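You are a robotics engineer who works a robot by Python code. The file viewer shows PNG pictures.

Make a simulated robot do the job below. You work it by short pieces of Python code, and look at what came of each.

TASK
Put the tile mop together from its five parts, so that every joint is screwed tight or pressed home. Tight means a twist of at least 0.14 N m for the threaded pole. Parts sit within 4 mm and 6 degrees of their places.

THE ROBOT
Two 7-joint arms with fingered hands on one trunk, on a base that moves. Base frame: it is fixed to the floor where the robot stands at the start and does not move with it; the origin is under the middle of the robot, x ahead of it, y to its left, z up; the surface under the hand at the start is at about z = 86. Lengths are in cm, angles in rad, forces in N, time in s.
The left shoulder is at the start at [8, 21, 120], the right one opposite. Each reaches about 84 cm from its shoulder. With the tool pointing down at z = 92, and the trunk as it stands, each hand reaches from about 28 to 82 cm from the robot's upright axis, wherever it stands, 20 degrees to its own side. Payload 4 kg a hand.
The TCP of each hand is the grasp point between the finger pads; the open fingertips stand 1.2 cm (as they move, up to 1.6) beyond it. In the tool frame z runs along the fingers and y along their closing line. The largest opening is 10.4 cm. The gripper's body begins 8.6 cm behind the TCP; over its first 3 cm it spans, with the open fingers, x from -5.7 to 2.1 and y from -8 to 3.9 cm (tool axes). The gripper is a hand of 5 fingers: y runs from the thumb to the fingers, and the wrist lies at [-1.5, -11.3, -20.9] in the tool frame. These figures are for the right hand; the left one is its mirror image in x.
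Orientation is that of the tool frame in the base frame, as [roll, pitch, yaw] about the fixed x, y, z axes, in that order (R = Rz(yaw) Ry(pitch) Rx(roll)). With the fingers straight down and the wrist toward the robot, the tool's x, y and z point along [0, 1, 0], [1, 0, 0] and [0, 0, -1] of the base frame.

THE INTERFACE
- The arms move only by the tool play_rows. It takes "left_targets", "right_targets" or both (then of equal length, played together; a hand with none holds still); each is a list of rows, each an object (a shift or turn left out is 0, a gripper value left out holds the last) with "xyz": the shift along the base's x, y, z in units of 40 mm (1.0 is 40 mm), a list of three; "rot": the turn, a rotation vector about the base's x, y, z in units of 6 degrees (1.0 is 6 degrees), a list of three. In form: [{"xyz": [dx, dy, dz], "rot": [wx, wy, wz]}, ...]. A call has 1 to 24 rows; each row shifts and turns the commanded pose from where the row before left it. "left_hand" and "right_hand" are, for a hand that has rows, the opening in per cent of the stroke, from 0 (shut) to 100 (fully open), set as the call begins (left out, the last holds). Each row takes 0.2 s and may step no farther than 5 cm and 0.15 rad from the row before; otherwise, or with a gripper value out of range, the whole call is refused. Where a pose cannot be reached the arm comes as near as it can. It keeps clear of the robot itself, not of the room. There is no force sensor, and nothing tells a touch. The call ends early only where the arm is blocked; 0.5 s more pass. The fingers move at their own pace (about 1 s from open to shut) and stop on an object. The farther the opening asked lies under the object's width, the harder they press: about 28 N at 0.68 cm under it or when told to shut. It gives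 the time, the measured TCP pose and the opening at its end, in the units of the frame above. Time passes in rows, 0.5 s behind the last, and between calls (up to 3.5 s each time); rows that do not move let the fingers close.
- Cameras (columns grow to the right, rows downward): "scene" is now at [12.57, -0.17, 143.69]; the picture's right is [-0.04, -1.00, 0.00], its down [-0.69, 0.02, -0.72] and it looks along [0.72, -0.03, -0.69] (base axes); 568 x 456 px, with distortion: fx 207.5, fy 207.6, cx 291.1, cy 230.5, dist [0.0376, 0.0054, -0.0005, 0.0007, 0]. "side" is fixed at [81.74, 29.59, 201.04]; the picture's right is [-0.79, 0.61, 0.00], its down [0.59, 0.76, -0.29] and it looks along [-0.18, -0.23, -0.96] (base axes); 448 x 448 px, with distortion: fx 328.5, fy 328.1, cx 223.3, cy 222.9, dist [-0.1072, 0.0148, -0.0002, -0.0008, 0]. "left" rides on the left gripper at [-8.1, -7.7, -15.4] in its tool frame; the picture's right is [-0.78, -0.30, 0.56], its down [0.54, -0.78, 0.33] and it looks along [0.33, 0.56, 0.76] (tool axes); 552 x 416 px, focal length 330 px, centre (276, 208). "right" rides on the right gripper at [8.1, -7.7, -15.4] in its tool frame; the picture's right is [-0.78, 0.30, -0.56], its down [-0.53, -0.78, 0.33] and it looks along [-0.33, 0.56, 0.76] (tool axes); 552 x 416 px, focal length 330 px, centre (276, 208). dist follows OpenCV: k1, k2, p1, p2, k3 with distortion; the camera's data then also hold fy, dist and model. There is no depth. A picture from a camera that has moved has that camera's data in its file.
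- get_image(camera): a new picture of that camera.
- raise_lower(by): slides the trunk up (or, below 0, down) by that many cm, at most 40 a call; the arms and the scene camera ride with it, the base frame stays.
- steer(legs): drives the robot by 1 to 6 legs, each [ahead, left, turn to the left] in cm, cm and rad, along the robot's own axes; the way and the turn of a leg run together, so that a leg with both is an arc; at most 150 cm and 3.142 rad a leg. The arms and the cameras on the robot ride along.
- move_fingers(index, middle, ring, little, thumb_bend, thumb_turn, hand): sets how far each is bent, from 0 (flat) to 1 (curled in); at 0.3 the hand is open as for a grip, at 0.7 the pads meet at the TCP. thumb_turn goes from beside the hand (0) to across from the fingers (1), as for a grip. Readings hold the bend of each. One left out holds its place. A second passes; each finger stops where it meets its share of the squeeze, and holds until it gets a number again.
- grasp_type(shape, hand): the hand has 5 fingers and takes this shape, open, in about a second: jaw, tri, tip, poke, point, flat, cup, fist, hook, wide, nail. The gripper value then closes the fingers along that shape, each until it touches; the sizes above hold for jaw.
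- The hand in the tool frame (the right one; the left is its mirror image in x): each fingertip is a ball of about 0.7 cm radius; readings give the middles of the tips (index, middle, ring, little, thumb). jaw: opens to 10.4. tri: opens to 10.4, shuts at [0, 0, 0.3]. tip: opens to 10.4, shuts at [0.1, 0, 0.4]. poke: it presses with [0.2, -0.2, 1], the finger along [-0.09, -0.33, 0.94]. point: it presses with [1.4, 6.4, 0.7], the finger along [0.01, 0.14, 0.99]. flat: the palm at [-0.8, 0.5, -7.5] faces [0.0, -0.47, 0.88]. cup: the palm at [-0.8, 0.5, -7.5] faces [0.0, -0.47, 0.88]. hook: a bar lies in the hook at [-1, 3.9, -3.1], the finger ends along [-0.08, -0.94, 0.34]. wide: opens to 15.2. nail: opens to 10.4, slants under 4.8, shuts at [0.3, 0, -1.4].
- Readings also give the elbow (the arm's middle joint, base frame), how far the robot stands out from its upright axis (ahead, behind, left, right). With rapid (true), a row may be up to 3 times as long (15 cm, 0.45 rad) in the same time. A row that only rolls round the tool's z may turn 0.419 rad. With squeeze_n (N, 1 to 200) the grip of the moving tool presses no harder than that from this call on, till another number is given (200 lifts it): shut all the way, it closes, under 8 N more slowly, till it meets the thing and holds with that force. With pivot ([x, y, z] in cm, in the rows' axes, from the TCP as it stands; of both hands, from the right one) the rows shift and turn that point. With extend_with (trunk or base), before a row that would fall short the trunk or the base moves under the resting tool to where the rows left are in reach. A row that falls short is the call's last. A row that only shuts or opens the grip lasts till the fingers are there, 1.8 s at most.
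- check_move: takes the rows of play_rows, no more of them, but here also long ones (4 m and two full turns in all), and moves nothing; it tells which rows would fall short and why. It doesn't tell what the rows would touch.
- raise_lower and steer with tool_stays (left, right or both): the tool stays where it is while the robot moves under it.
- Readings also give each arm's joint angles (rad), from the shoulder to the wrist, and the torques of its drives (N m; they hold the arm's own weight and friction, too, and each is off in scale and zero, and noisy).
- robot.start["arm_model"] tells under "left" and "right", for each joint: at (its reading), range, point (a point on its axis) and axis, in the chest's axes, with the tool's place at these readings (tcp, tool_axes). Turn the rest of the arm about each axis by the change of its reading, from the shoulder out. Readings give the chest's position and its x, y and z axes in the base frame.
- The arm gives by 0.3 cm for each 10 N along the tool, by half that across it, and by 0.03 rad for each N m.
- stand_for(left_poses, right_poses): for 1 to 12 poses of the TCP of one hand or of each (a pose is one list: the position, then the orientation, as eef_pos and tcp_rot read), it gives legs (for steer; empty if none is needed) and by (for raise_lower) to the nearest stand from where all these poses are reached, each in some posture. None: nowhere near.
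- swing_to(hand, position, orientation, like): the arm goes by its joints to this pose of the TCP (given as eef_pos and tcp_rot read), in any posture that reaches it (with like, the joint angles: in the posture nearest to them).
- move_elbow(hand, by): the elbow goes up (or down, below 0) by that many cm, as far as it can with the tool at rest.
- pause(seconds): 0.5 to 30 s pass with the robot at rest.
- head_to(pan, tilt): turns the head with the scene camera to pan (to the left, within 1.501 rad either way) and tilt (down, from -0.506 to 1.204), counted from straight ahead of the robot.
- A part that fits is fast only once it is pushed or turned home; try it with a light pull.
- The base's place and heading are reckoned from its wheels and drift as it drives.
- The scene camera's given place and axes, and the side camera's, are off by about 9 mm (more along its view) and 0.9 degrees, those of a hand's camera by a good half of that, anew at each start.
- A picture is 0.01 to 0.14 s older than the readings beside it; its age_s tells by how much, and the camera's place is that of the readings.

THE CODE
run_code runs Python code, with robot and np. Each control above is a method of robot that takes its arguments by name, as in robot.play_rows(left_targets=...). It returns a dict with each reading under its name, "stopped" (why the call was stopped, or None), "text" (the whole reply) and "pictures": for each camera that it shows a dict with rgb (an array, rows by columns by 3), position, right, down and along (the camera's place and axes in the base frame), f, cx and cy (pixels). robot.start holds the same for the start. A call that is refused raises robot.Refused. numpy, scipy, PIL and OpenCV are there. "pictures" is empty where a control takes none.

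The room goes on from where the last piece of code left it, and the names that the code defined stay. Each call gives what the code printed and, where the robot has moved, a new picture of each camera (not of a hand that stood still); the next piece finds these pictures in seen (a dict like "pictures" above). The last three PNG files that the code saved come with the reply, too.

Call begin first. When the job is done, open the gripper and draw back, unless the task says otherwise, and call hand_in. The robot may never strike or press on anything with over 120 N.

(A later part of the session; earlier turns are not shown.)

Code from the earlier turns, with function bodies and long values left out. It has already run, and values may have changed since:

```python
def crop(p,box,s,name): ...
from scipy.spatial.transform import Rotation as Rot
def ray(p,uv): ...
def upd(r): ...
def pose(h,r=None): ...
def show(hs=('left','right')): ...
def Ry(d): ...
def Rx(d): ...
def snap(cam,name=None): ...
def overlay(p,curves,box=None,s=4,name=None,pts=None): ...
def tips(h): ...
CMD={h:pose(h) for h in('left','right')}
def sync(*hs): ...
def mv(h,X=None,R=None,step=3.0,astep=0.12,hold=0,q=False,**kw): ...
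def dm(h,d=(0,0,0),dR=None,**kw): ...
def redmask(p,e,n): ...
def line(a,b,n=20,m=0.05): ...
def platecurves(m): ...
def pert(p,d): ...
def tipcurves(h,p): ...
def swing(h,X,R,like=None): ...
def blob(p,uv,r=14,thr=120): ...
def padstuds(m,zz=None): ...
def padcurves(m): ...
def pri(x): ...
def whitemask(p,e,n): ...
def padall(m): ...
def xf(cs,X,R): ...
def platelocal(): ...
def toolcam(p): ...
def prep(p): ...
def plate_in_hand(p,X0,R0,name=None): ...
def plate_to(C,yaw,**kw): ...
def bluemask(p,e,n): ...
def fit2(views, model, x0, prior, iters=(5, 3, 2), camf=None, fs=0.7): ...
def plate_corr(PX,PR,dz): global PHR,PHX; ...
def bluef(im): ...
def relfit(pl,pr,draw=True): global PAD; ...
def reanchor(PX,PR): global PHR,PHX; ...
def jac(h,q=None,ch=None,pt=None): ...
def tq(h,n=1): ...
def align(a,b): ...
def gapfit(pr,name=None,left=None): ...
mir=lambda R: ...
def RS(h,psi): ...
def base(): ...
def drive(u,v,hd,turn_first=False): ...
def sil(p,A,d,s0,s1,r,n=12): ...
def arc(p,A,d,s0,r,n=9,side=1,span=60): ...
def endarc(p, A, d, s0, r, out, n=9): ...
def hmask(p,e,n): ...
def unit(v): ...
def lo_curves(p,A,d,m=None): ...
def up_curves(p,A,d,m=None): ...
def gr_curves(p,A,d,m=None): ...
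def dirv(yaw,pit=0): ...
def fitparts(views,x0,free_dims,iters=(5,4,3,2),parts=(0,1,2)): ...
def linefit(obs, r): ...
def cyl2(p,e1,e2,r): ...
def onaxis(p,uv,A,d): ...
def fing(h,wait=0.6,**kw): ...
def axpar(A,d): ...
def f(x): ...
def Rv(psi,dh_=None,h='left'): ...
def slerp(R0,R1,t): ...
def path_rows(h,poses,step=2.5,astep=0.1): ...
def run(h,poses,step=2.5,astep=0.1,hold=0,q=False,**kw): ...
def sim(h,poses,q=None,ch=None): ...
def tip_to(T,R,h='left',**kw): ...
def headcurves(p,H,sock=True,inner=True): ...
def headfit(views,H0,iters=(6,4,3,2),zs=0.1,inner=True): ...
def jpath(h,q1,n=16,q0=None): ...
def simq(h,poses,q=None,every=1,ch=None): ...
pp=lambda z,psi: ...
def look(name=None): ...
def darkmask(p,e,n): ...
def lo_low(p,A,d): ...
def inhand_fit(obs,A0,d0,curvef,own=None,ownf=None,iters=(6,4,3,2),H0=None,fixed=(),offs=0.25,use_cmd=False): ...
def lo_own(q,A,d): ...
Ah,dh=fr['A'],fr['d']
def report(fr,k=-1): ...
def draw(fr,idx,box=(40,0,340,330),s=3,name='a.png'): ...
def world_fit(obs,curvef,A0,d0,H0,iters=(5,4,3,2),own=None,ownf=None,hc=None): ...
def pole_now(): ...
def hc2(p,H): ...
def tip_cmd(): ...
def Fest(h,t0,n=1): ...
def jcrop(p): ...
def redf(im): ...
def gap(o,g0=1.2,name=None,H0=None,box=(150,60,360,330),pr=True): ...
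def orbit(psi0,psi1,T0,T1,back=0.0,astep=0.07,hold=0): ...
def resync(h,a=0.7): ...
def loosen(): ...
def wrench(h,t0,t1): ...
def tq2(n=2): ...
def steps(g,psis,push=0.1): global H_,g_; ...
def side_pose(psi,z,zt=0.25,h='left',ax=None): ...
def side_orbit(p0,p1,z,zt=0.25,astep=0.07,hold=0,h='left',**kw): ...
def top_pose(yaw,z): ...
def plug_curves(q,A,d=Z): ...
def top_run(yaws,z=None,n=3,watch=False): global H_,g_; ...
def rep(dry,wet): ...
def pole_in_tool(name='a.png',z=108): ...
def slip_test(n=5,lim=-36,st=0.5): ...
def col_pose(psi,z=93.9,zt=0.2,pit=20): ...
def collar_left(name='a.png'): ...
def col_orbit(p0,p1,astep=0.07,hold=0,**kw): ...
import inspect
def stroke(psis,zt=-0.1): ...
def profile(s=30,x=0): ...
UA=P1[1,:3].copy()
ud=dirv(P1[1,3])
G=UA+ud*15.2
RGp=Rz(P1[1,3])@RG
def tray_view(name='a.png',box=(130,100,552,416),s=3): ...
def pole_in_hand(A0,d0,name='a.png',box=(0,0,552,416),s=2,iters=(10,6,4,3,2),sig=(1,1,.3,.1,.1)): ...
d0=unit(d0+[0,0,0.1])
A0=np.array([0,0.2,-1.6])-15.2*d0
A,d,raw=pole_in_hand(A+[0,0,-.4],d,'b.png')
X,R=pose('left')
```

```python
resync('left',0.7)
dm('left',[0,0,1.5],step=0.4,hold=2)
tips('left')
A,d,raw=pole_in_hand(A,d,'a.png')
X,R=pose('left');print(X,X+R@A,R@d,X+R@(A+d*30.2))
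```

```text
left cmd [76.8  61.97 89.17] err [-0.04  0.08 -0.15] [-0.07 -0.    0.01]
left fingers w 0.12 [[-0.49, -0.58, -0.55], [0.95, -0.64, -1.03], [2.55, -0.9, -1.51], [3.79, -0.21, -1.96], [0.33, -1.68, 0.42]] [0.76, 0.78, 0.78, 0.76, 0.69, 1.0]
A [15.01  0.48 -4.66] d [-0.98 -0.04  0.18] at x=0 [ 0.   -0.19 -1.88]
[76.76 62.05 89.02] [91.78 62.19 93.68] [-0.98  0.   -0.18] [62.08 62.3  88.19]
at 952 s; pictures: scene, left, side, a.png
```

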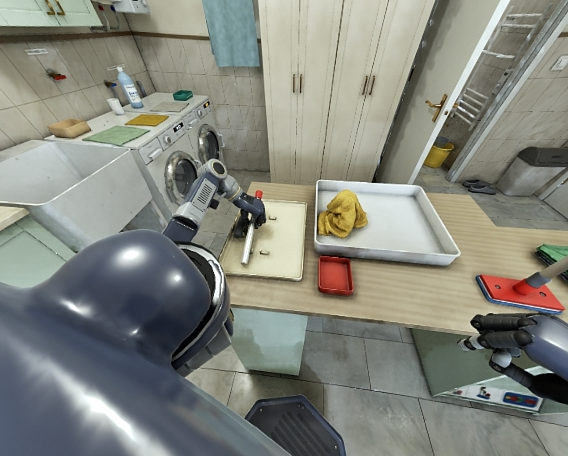

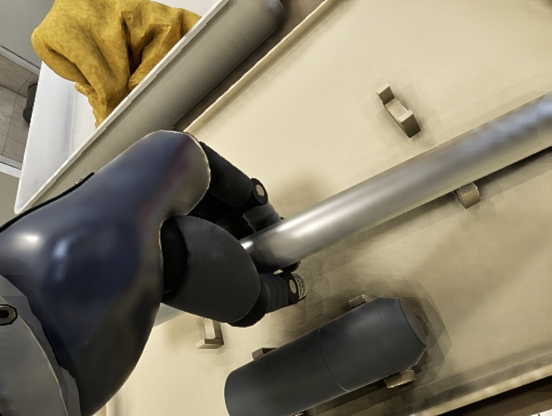

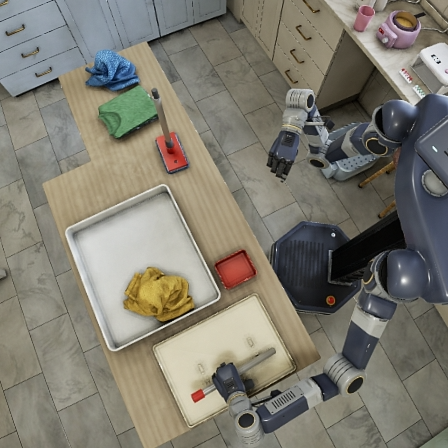

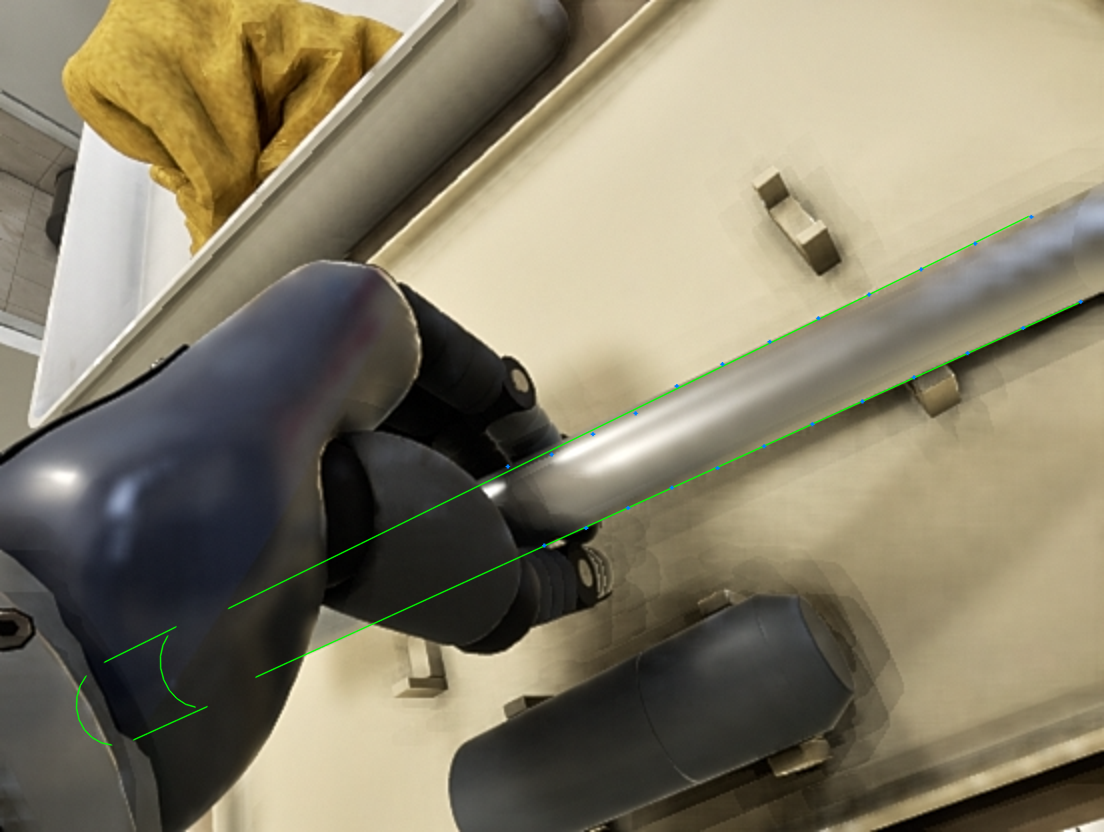

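```python
X,R=CMD['left']
mv('left',X+[0,-0.3,0],Ry(12)@R,astep=0.05,hold=1)
fing('left',1.0,thumb_bend=.60)
fing('left',1.5,index=.82,middle=.81,ring=.80,little=.78)
X,R=pose('left')
d0=unit(np.array([-1,0,0.2]));A0=np.array([0,0,-2.9])-15.2*d0
A,d,raw=pole_in_hand(A0,d0,'a.png',iters=(25,12,6,4,3,2))
print(X,X+R@A,R@d,X+R@(A+d*30.2))
```

```text
left cmd [76.8  61.67 89.17] err [ 0.16 -0.09 -0.08] [-0.02 -0.3  -0.03]
left fingers w 1.34 [[-0.51, -0.61, -0.49], [0.95, -0.64, -1.03], [2.55, -0.9, -1.51], [3.79, -0.21, -1.96], [0.17, -3.19, 0.42]] [0.76, 0.78, 0.78, 0.76, 0.58, 1.0]
left fingers w 1.31 [[-0.22, -1.45, -1.86], [1.01, -1.03, -1.77], [2.51, -1.25, -2.1], [3.64, -0.54, -2.36], [0.18, -3.27, 0.26]] [0.82, 0.81, 0.8, 0.78, 0.58, 1.0]
A [14.45  2.37 -6.64] d [-0.97 -0.09  0.24] at x=0 [ 0.    1.03 -3.  ]
[76.87 61.54 89.07] [92.45 59.76 92.62] [-1.    0.05 -0.04] [62.32 61.28 91.36]
at 960 s; pictures: scene, left, side, a.png
```

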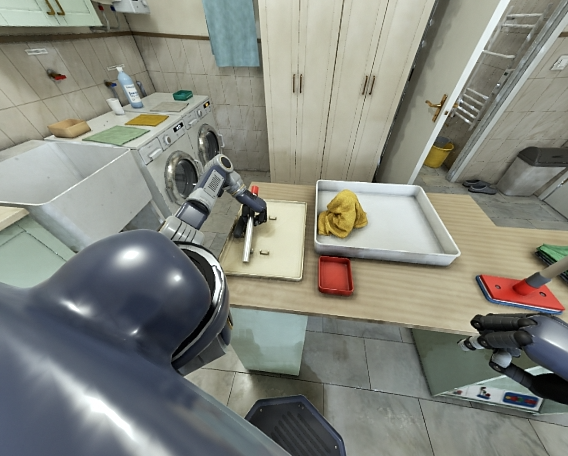

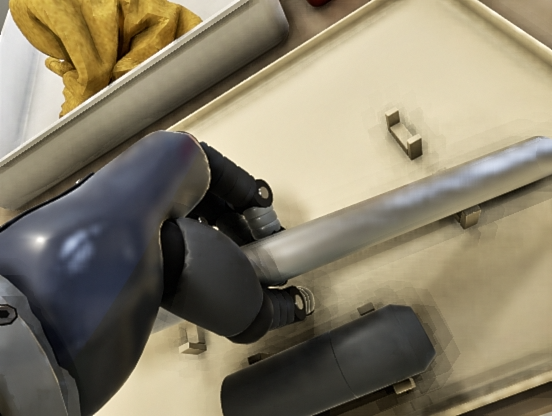

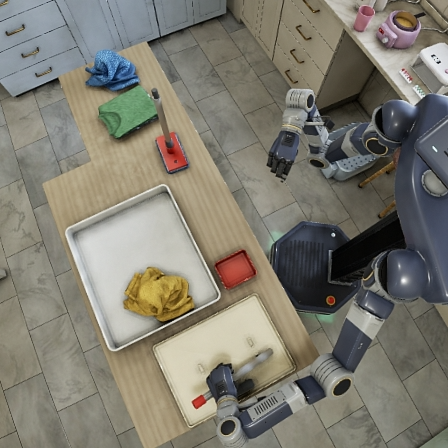

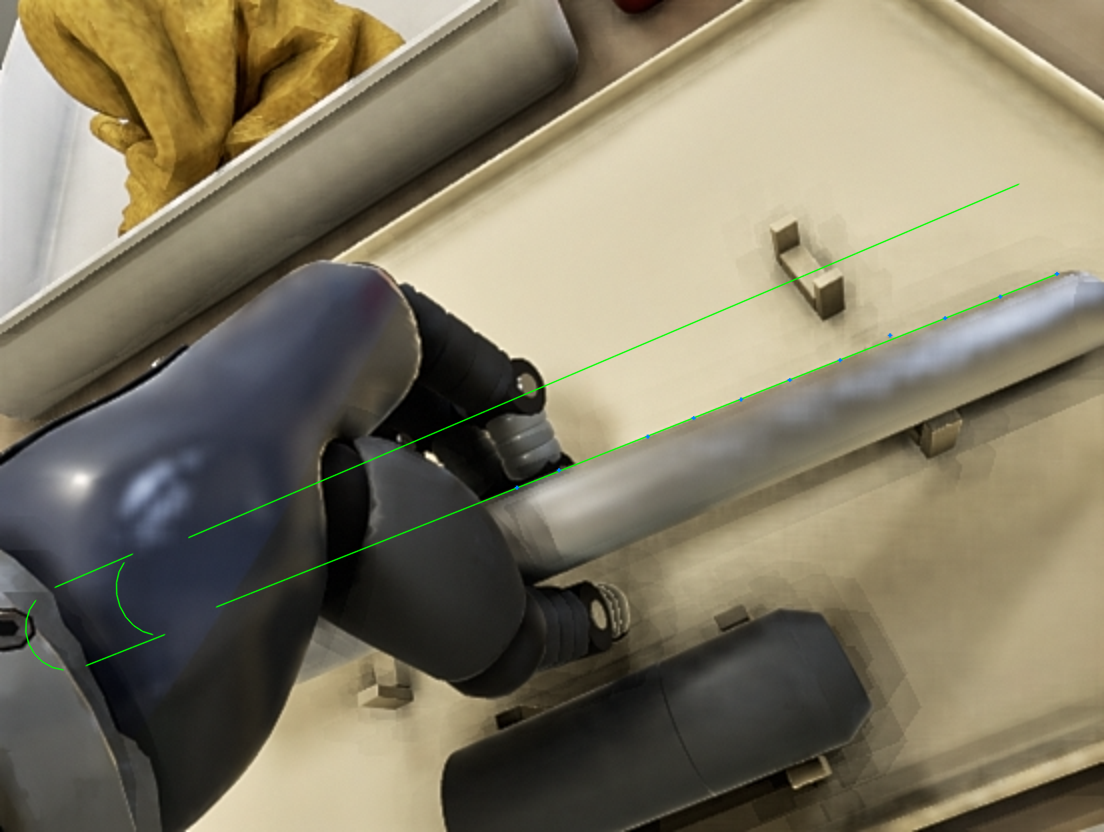

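```python
def cyl_from_edges(p,e1,e2,r=1.1):
    # two image lines (each two pixels) -> axis point, direction in p's frame
    C=p['position'];ns=[]
    rs=[[unit(ray(p,uv)) for uv in e] for e in(e1,e2)]
    for k in(0,1):
        n=unit(np.cross(*rs[k]));n*=np.sign(n@(rs[1-k][0]+rs[1-k][1]));ns.append(n)
    dd=unit(np.cross(*ns));m=np.linalg.lstsq(np.array(ns+[dd]),np.array([r,r,0]),rcond=None)[0]
    return C+m,dd
pt=toolcam(raw)
P_,dd=cyl_from_edges(pt,[(517/2,487/2),(1057/2,273/2)],[(545/2,578/2),(1090/2,357/2)]);dd*=-np.sign(dd[0]);P_=P_-dd*P_[0]/dd[0];print(P_,dd)
A,d,raw=pole_in_hand(P_-15.2*dd,dd,'a.png',iters=(5,4,3,2))
print(X,X+R@A,R@d,X+R@(A+d*30.2))
crop(snap('right'),(60,60,360,260),4,'b.png')
```

```text
Traceback (most recent call last):
  File "code121", line 11, in <module>
    P_,dd=cyl_from_edges(pt,[(517/2,487/2),(1057/2,273/2)],[(545/2,578/2),(1090/2,357/2)]);dd*=-np.sign(dd[0]);P_=P_-dd*P_[0]/dd[0];print(P_,dd)
          ~~~~~~~~~~~~~~^^^^^^^^^^^^^^^^^^^^^^^^^^^^^^^^^^^^^^^^^^^^^^^^^^^^^^^^^^^^^^^^^^
  File "code121", line 7, in cyl_from_edges
    n=unit(np.cross(*rs[k]));n*=np.sign(n@(rs[1-k][0]+rs[1-k][1]));ns.append(n)
                                        ~^^~~~~~~~~~~~~~~~~~~~~~~
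ValueError: matmul: Input operand 1 has a mismatch in its core dimension 0, with gufunc signature (n?,k),(k,m?)->(n?,m?) (size 2 is different from 3)
at 960 s; pictures: none, as the robot has not moved
```

```python
def cyl_from_edges(p,e1,e2,r=1.1):
    C=p['position'];ns=[]
    rs=[[unit(np.array(ray(p,uv)[1])) for uv in e] for e in(e1,e2)]
    for k in(0,1):
        n=unit(np.cross(*rs[k]));n*=np.sign(n@(rs[1-k][0]+rs[1-k][1]));ns.append(n)
    dd=unit(np.cross(*ns));m=np.linalg.lstsq(np.array(ns+[dd]),np.array([r,r,0]),rcond=None)[0]
    return C+m,dd
P_,dd=cyl_from_edges(pt,[(517/2,487/2),(1057/2,273/2)],[(545/2,578/2),(1090/2,357/2)]);dd*=-np.sign(dd[0]);P_=P_-dd*P_[0]/dd[0];print(P_,dd)
A,d,raw=pole_in_hand(P_-15.2*dd,dd,'a.png',iters=(5,4,3,2))
print(X,X+R@A,R@d,X+R@(A+d*30.2))
crop(snap('right'),(60,60,360,260),4,'b.png')
```

```text
[ 0.   -1.82 -3.62] [-0.89  0.03  0.45]
A [ 12.26  -2.52 -11.13] d [-0.86  0.05  0.51] at x=0 [ 0.   -1.76 -3.92]
[76.87 61.54 89.07] [91.02 64.56 97.5 ] [-0.94 -0.09 -0.32] [62.55 61.91 87.78]
at 960 s; pictures: a.png, b.png
```

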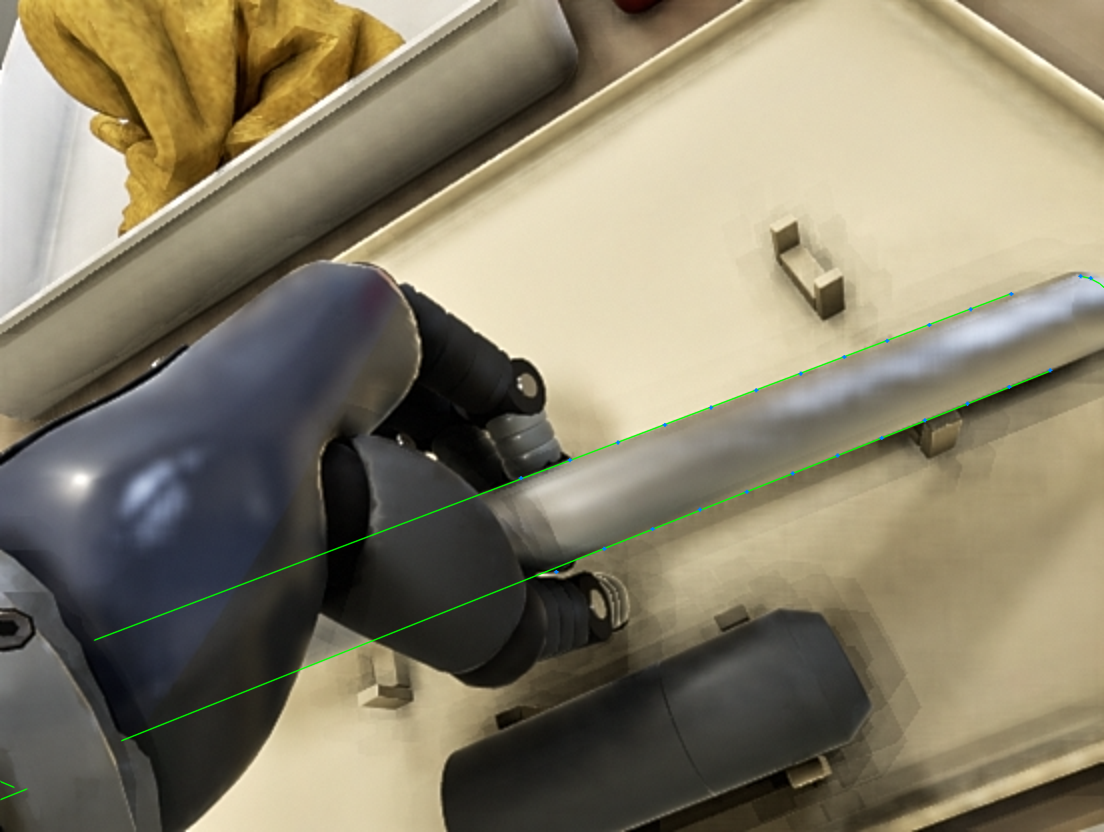

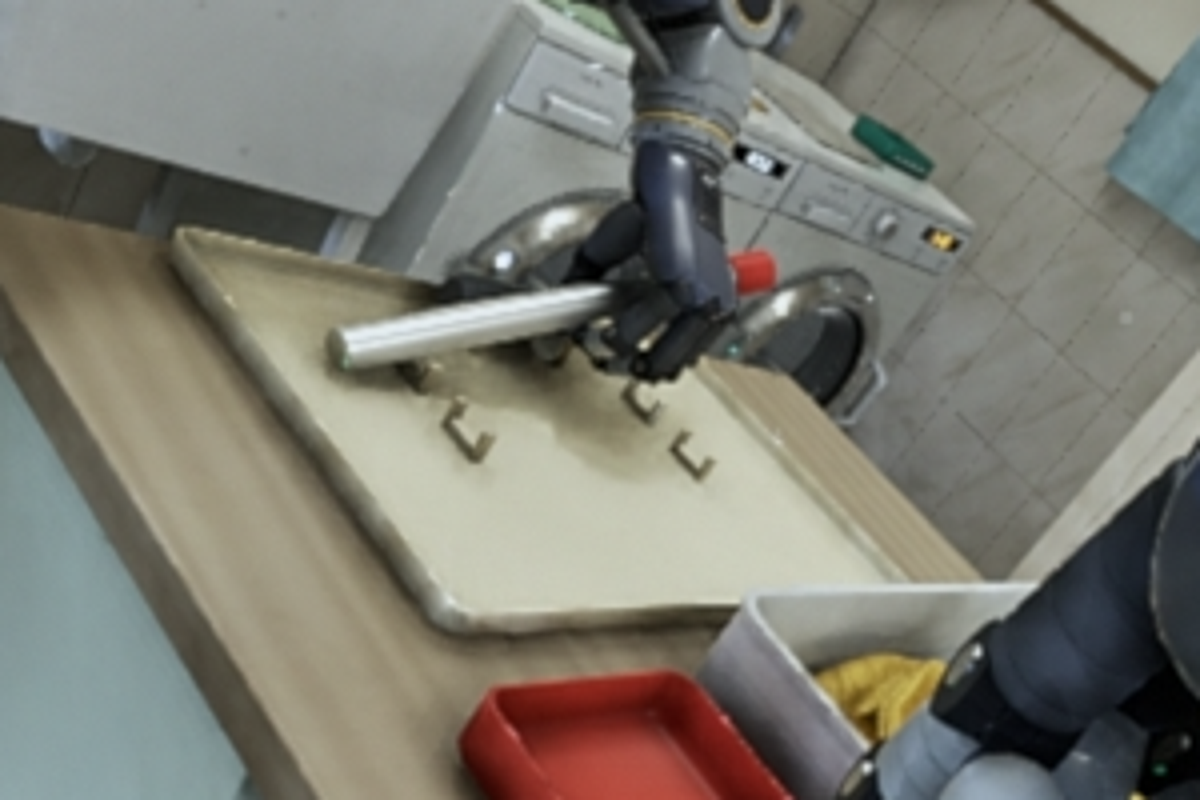

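```python
X,R=CMD['left']
sim('left',[(X,Rx(12)@R),(X,Rx(25)@R)])
fing('left',1.0,index=.79,middle=.80,ring=.80,little=.78)
fing('left',1.0,thumb_bend=.63)
r=mv('left',X+[0,0,-0.3],Rx(22)@R,astep=0.04,hold=3)
tips('left');show()
crop(snap('right'),(60,60,360,260),4,'b.png')
```

```text
[76.8  61.67 89.17] q [ 1.15  1.19 -1.02  0.77  1.37 -1.75 -1.33] e 0.00 elb [ 52.47  71.86 107.96] wr [ 82.16  68.62 111.34]
[76.8  61.67 89.17] q [ 1.11  1.21 -1.12  0.86  1.25 -1.75 -1.19] e 0.00 elb [ 53.34  71.23 108.76] wr [ 82.16  63.45 112.34]
left fingers w 0.85 [[-0.55, -0.99, -1.04], [0.97, -0.84, -1.6], [2.51, -1.25, -2.1], [3.64, -0.54, -2.36], [0.13, -2.64, 0.33]] [0.78, 0.8, 0.8, 0.78, 0.58, 1.0]
left fingers w 0.27 [[-0.47, -0.89, -1.09], [0.99, -1.06, -1.61], [2.51, -1.25, -2.1], [3.64, -0.54, -2.36], [0.01, -1.82, 0.38]] [0.79, 0.8, 0.8, 0.78, 0.64, 1.0]
left cmd [76.8  61.67 88.87] err [ 0.15 -0.08 -0.  ] [-0.15 -0.09 -0.19]
left fingers w 0.21 [[-0.43, -0.99, -1.09], [0.99, -1.06, -1.61], [2.51, -1.25, -2.1], [3.64, -0.54, -2.36], [-0.02, -1.81, 0.27]] [0.79, 0.8, 0.8, 0.78, 0.63, 1.0]
left pos [76.94 61.59 88.87] x [ 0.98  0.11 -0.18] y [ 0.04 -0.92 -0.38] z [-0.21  0.36 -0.91] w 0.21 
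   q [1.136, 1.204, -1.112, 0.869, 1.292, -1.738, -1.21] tq [0.88, 14.61, 3.13, 3.04, 0.53, -0.24, 0.06] elb [ 53.14  71.99 108.48] bend [0.79, 0.8, 0.8, 0.78, 0.63, 1.0]
right pos [ 37.98  15.99 107.94] x [-0.71  0.7   0.08] y [0.63 0.58 0.52] z [ 0.32  0.42 -0.85] w 0.03 
   q [0.515, 0.524, -0.236, 2.096, 1.543, -1.855, -0.485] tq [-0.03, 7.28, 0.79, 1.21, 0.51, 1.09, -0.04] elb [13.83  7.83 93.3 ] bend [0.71, 0.93, 0.95, 0.96, 1.0, 1.0]
t 967.3 chest [ 12.88  41.75 120.12] hd -0.5680000000000001
at 967 s; pictures: scene, left, side, b.png
```

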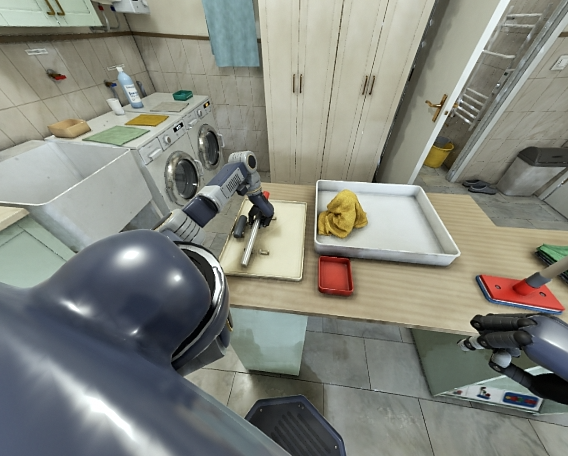

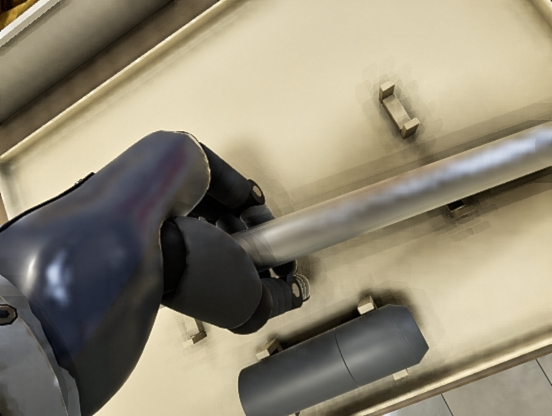

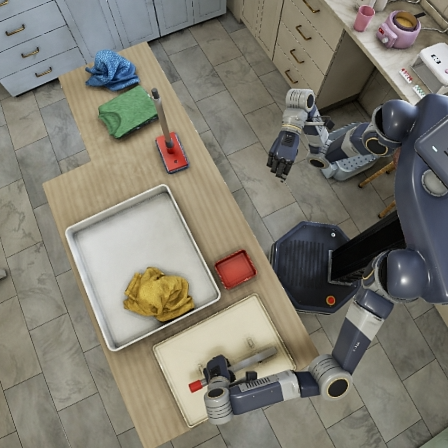

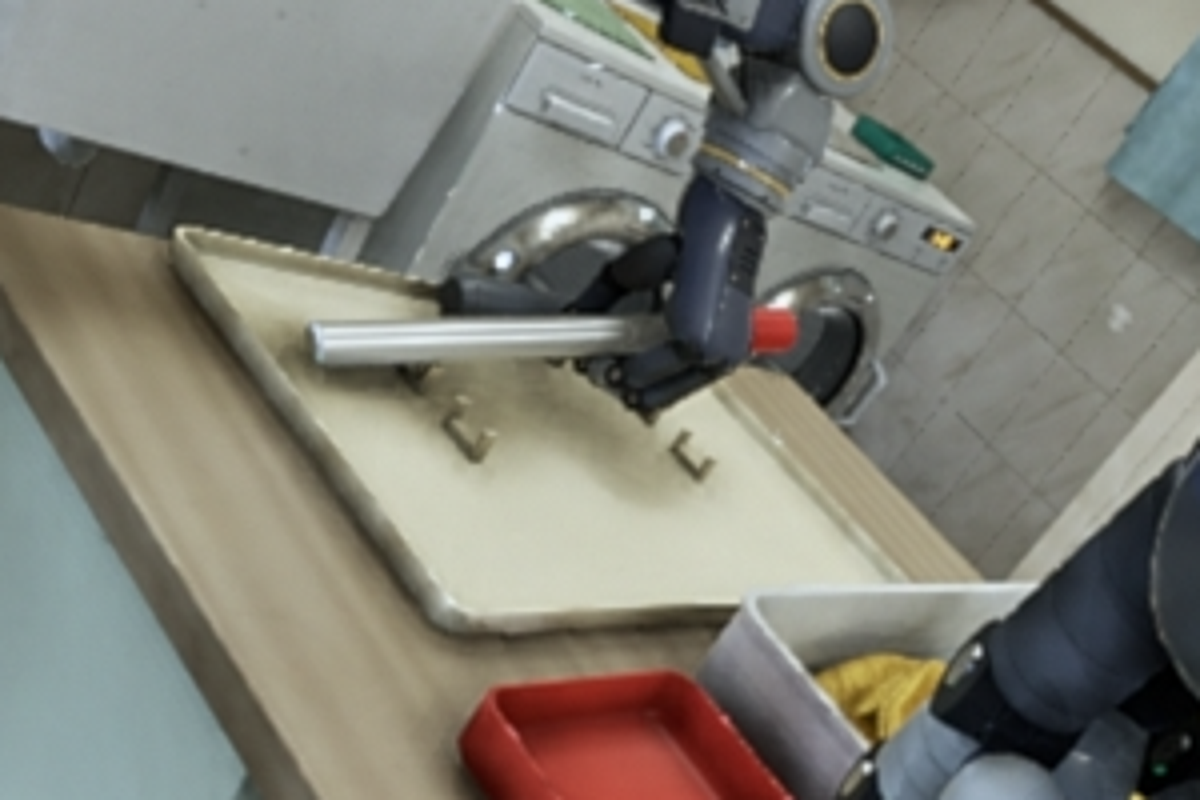

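```python
def refit_pole(e1,e2,s0=15.2,name='a.png'):
    pt=toolcam(prep(snap('left')))
    P_,dd=cyl_from_edges(pt,e1,e2);dd*=-np.sign(dd[0]);P_=P_-dd*P_[0]/dd[0]
    A,d,raw=pole_in_hand(P_-s0*dd,dd,name,iters=(6,4,3,2))
    X,R=pose('left');print(X,X+R@A,R@d,X+R@(A+d*30.2));return A,d,raw
A,d,raw=refit_pole([(280,216),(540,125)],[(280,262),(540,170)])
fing('left',1.0,thumb_bend=.54)
fing('left',1.5,index=.85,middle=.85,ring=.85,little=.84)
crop(snap('right'),(60,60,360,260),4,'b.png')
```

```text
A [14.07 -0.33 -9.9 ] d [-0.9  -0.01  0.44] at x=0 [ 0.   -0.46 -3.06]
[76.94 61.59 88.87] [92.72 59.86 95.51] [-0.97  0.07 -0.24] [63.44 61.87 88.39]
left fingers w 1.04 [[-0.5, -1.03, -1.34], [0.99, -1.06, -1.61], [2.51, -1.25, -2.1], [3.64, -0.54, -2.36], [-0.01, -2.84, 0.32]] [0.79, 0.8, 0.8, 0.78, 0.58, 1.0]
left fingers w 1.84 [[-0.28, -1.89, -2.92], [1.04, -1.3, -2.81], [2.37, -1.64, -3.2], [3.43, -1.22, -3.55], [-0.01, -2.84, 0.32]] [0.86, 0.85, 0.85, 0.84, 0.44, 1.0]
at 973 s; pictures: scene, left, side, a.png, b.png
```

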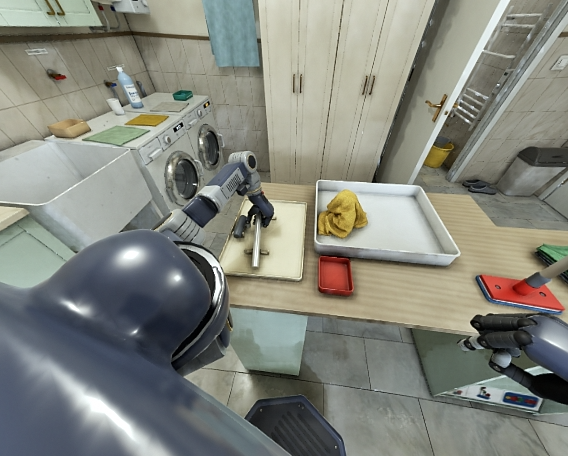

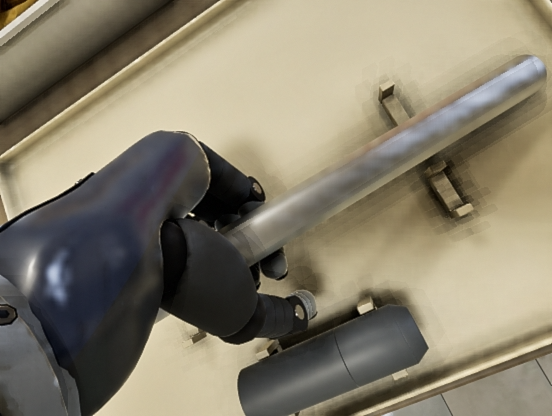

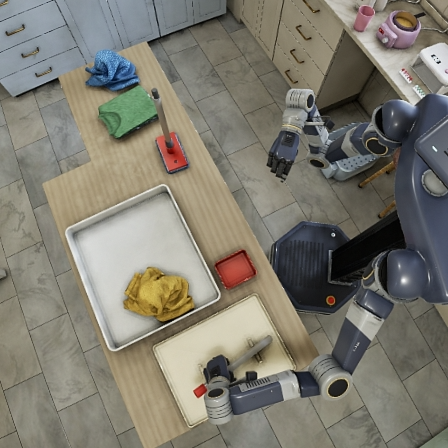

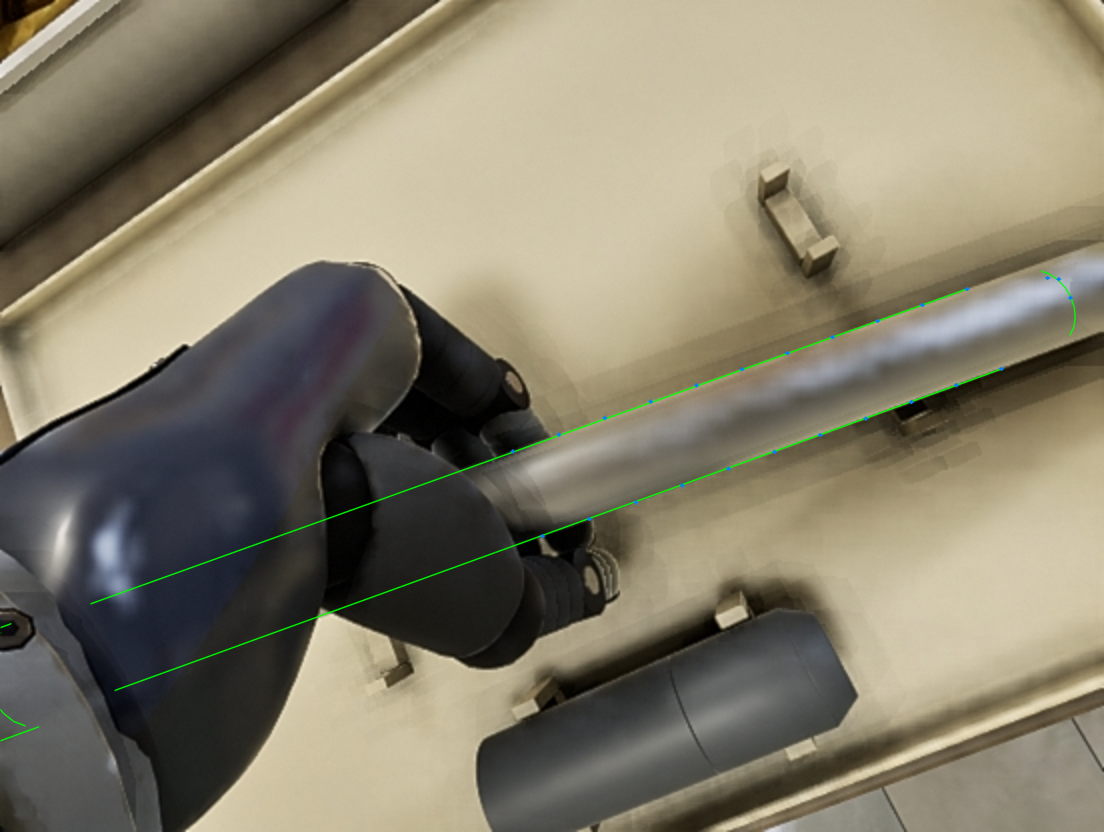

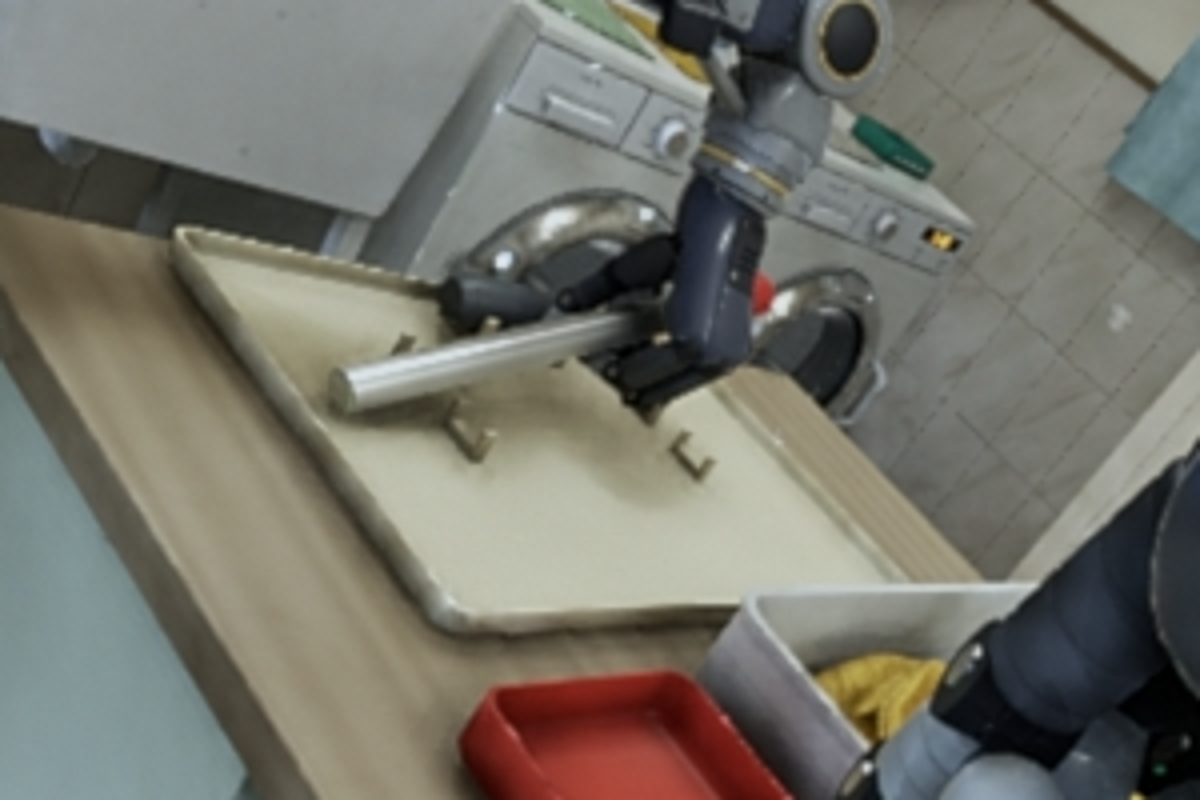

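```python
fing('left',1.5,index=.91,middle=.91,ring=.91,little=.90)
fing('left',2.5,index=1,middle=1,ring=1,little=1)
crop(snap('right'),(60,60,360,260),4,'b.png')
show(['left'])
```

```text
left fingers w 3.07 [[-0.2, -1.62, -4.0], [0.92, -1.29, -4.06], [2.4, -1.72, -4.59], [3.41, -1.52, -4.87], [-0.02, -2.91, 0.25]] [0.91, 0.91, 0.91, 0.89, 0.44, 1.0]
left fingers w 3.82 [[-0.4, -1.29, -4.7], [0.92, -0.72, -5.7], [2.39, -1.31, -6.0], [3.59, -1.3, -6.29], [-0.02, -2.91, 0.25]] [0.94, 1.0, 0.99, 0.97, 0.44, 1.0]
left pos [76.93 61.59 88.85] x [ 0.98  0.11 -0.18] y [ 0.04 -0.92 -0.38] z [-0.21  0.36 -0.91] w 3.82 
   q [1.136, 1.204, -1.112, 0.869, 1.292, -1.738, -1.21] tq [0.42, 15.22, 3.24, 2.66, 0.56, -0.2, 0.03] elb [ 53.14  71.99 108.48] bend [0.94, 1.0, 0.99, 0.97, 0.44, 1.0]
t 983.8 chest [ 12.88  41.75 120.12] hd -0.5680000000000001
at 984 s; pictures: scene, left, side, b.png
```

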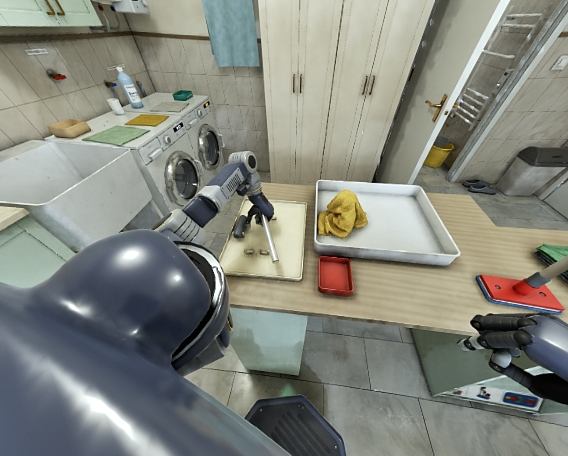

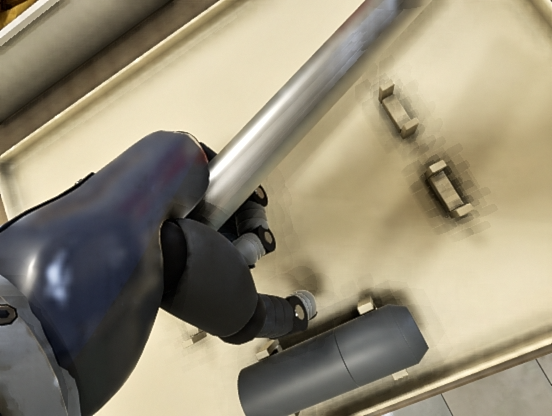

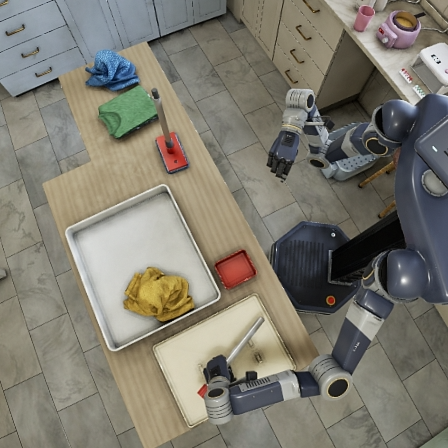

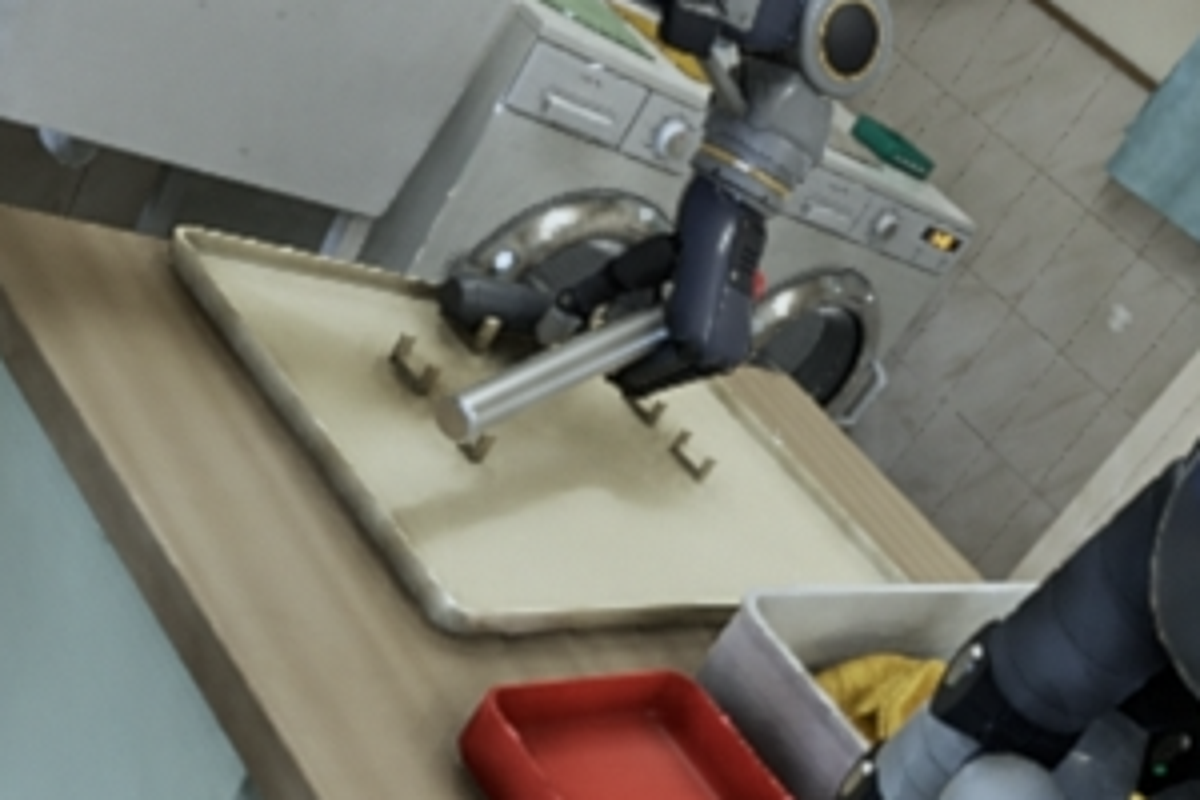

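```python
resync('left',0.7)
dm('left',[0,0,5],step=1.0,hold=1)
tips('left')
A,d,raw=refit_pole([(212,163),(358,8)],[(226,224),(400,32)],s0=14)
```

```text
left cmd [76.89 61.62 93.86] err [ 0.08 -0.25 -0.21] [-0.04 -0.03 -0.06]
left fingers w 3.82 [[-0.4, -1.29, -4.7], [0.92, -0.72, -5.7], [2.39, -1.31, -6.0], [3.59, -1.3, -6.29], [-0.02, -2.91, 0.25]] [0.94, 1.0, 0.99, 0.97, 0.44, 1.0]
A [12.32 -5.78 -9.62] d [-0.89  0.42  0.2 ] at x=0 [ 0.   -0.01 -6.77]
[76.97 61.37 93.65] [ 90.77  64.59 102.41] [-0.89 -0.41 -0.19] [63.8  52.24 96.75]
at 985 s; pictures: scene, left, side, a.png
```

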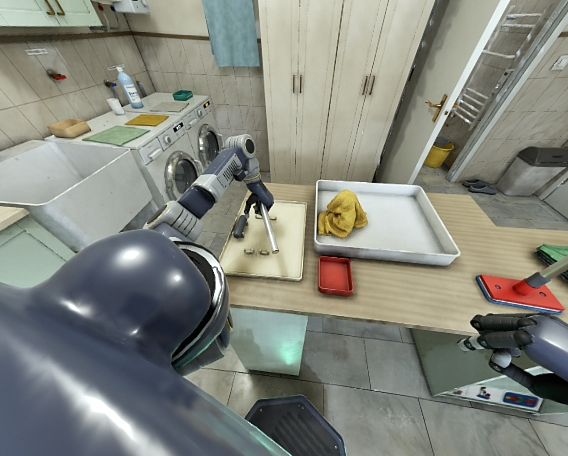

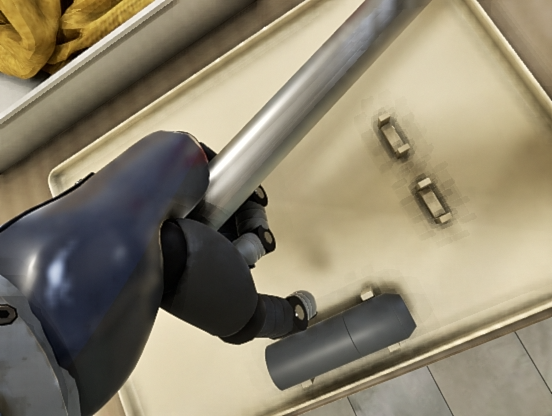

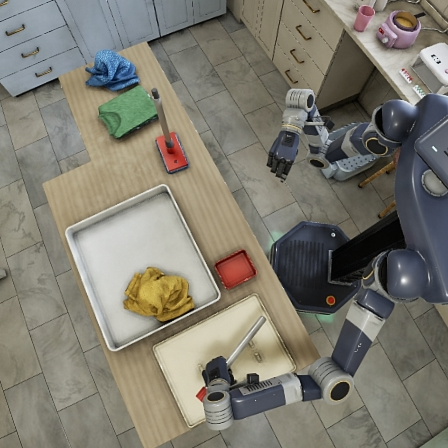

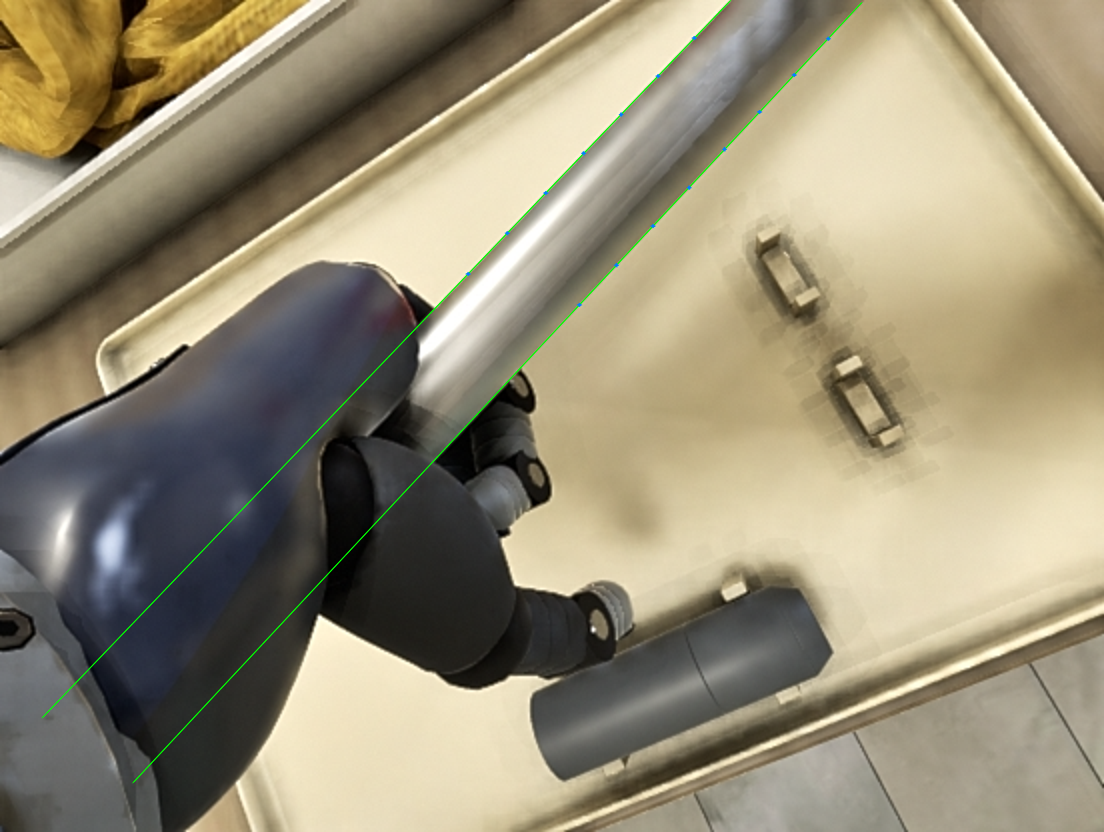

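```python
Ah_lower,dh_lower=Ah.copy(),dh.copy()
Ah=A+np.array([0.15,0.2,0.25]);dh=d.copy()
X0,R0=CMD['left'];T0=X0+R0@Ah
R1=Rv(-70);print(R1, np.degrees(np.linalg.norm(Rot.from_matrix(R1@R0.T).as_rotvec())))
T1=np.array([76,52,97.])
ps=[]
for t in np.linspace(0,1,7)[1:]:
    Rt=slerp(R0,R1,t);Tt=T0+(T1-T0)*t;ps.append((Tt-Rt@Ah,Rt));print(Tt,Tt+Rt@dh*30.2)
q=sim('left',ps)
```

```text
[[ 0.46  0.84  0.29]
 [-0.05  0.35 -0.93]
 [-0.89  0.42  0.2 ]] 135.9802226338195
[ 88.33  62.64 101.4 ] [ 64.68  43.89 102.49]
[ 85.87  60.51 100.52] [ 67.07  38.69 109.63]
[83.4  58.38 99.64] [ 70.25  37.29 116.8 ]
[80.93 56.26 98.76] [ 73.35  39.58 122.77]
[78.47 54.13 97.88] [ 75.5   44.86 126.47]
[76. 52. 97.] [ 76.   52.  127.2]
[75.26 54.18 95.76] q [ 1.15  1.17 -0.91  0.98  1.49 -1.79 -0.91] e 0.00 elb [ 52.34  71.49 107.28] wr [ 80.43  65.47 116.12]
[74.87 48.21 99.06] q [ 1.17  1.03 -0.78  1.1   1.64 -1.66 -0.66] e 0.00 elb [ 50.28  70.66 103.48] wr [ 77.95  66.24 114.36]
[ 75.41  44.29 103.11] q [ 1.19  0.86 -0.67  1.24  1.74 -1.47 -0.47] e 0.00 elb [47.47 69.06 99.48] wr [ 74.79  66.51 111.75]
[ 76.41  42.71 107.15] q [ 1.2   0.67 -0.59  1.39  1.8  -1.23 -0.32] e 0.00 elb [43.92 66.51 95.67] wr [ 71.07  65.9  108.58]
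[ 77.34  43.37 110.42] q [ 1.19  0.47 -0.53  1.54  1.86 -0.96 -0.24] e 0.00 elb [39.7  63.09 92.58] wr [ 66.97  64.19 105.18]
[ 77.68  45.85 112.29] q [ 1.15  0.26 -0.48  1.66  1.98 -0.67 -0.25] e 0.00 elb [34.96 59.26 90.66] wr [ 62.74  61.3  101.95]
at 985 s; pictures: none, as the robot has not moved
```

```python
upd(robot.raise_lower(by=4));sync()
X0,R0=CMD['left'];T0=X0+R0@Ah
T1=np.array([76,52,97.])
Rm=slerp(R0,R1,0.45);Tm=T0+(T1-T0)*0.55
tip_to(Tm,Rm,astep=0.08,hold=2)
A1,d1,raw=pole_in_hand(A,d,'a.png',iters=(6,4,3,2));tips('left')
tip_to(T1,R1,astep=0.08,hold=3)
A1,d1,raw=pole_in_hand(A,d,'a.png',iters=(6,4,3,2));tips('left')
crop(snap('right'),(0,0,400,300),3,'b.png')
```

```text
left cmd [ 73.72  43.89 103.02] err [ 0.03 -0.05 -0.24] [ 0.04  0.18 -0.09]
A [12.12 -5.99 -8.93] d [-0.9   0.41  0.15] at x=0 [ 0.   -0.45 -6.92]
left fingers w 3.82 [[-0.4, -1.29, -4.7], [0.92, -0.72, -5.7], [2.39, -1.31, -6.0], [3.59, -1.3, -6.29], [-0.02, -2.91, 0.25]] [0.94, 1.0, 0.99, 0.97, 0.44, 1.0]
left cmd [ 77.68  45.85 112.29] err [0.03 0.   0.18] [-0.05 -0.01 -0.08]
A [ 11.96  -6.61 -10.99] d [-0.81  0.49  0.3 ] at x=0 [ 0.    0.65 -6.55]
left fingers w 3.82 [[-0.4, -1.29, -4.7], [0.92, -0.72, -5.7], [2.39, -1.31, -6.0], [3.59, -1.3, -6.29], [-0.02, -2.91, 0.25]] [0.94, 1.0, 0.99, 0.97, 0.44, 1.0]
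at 994 s; pictures: scene, right, left, side, a.png, b.png
```

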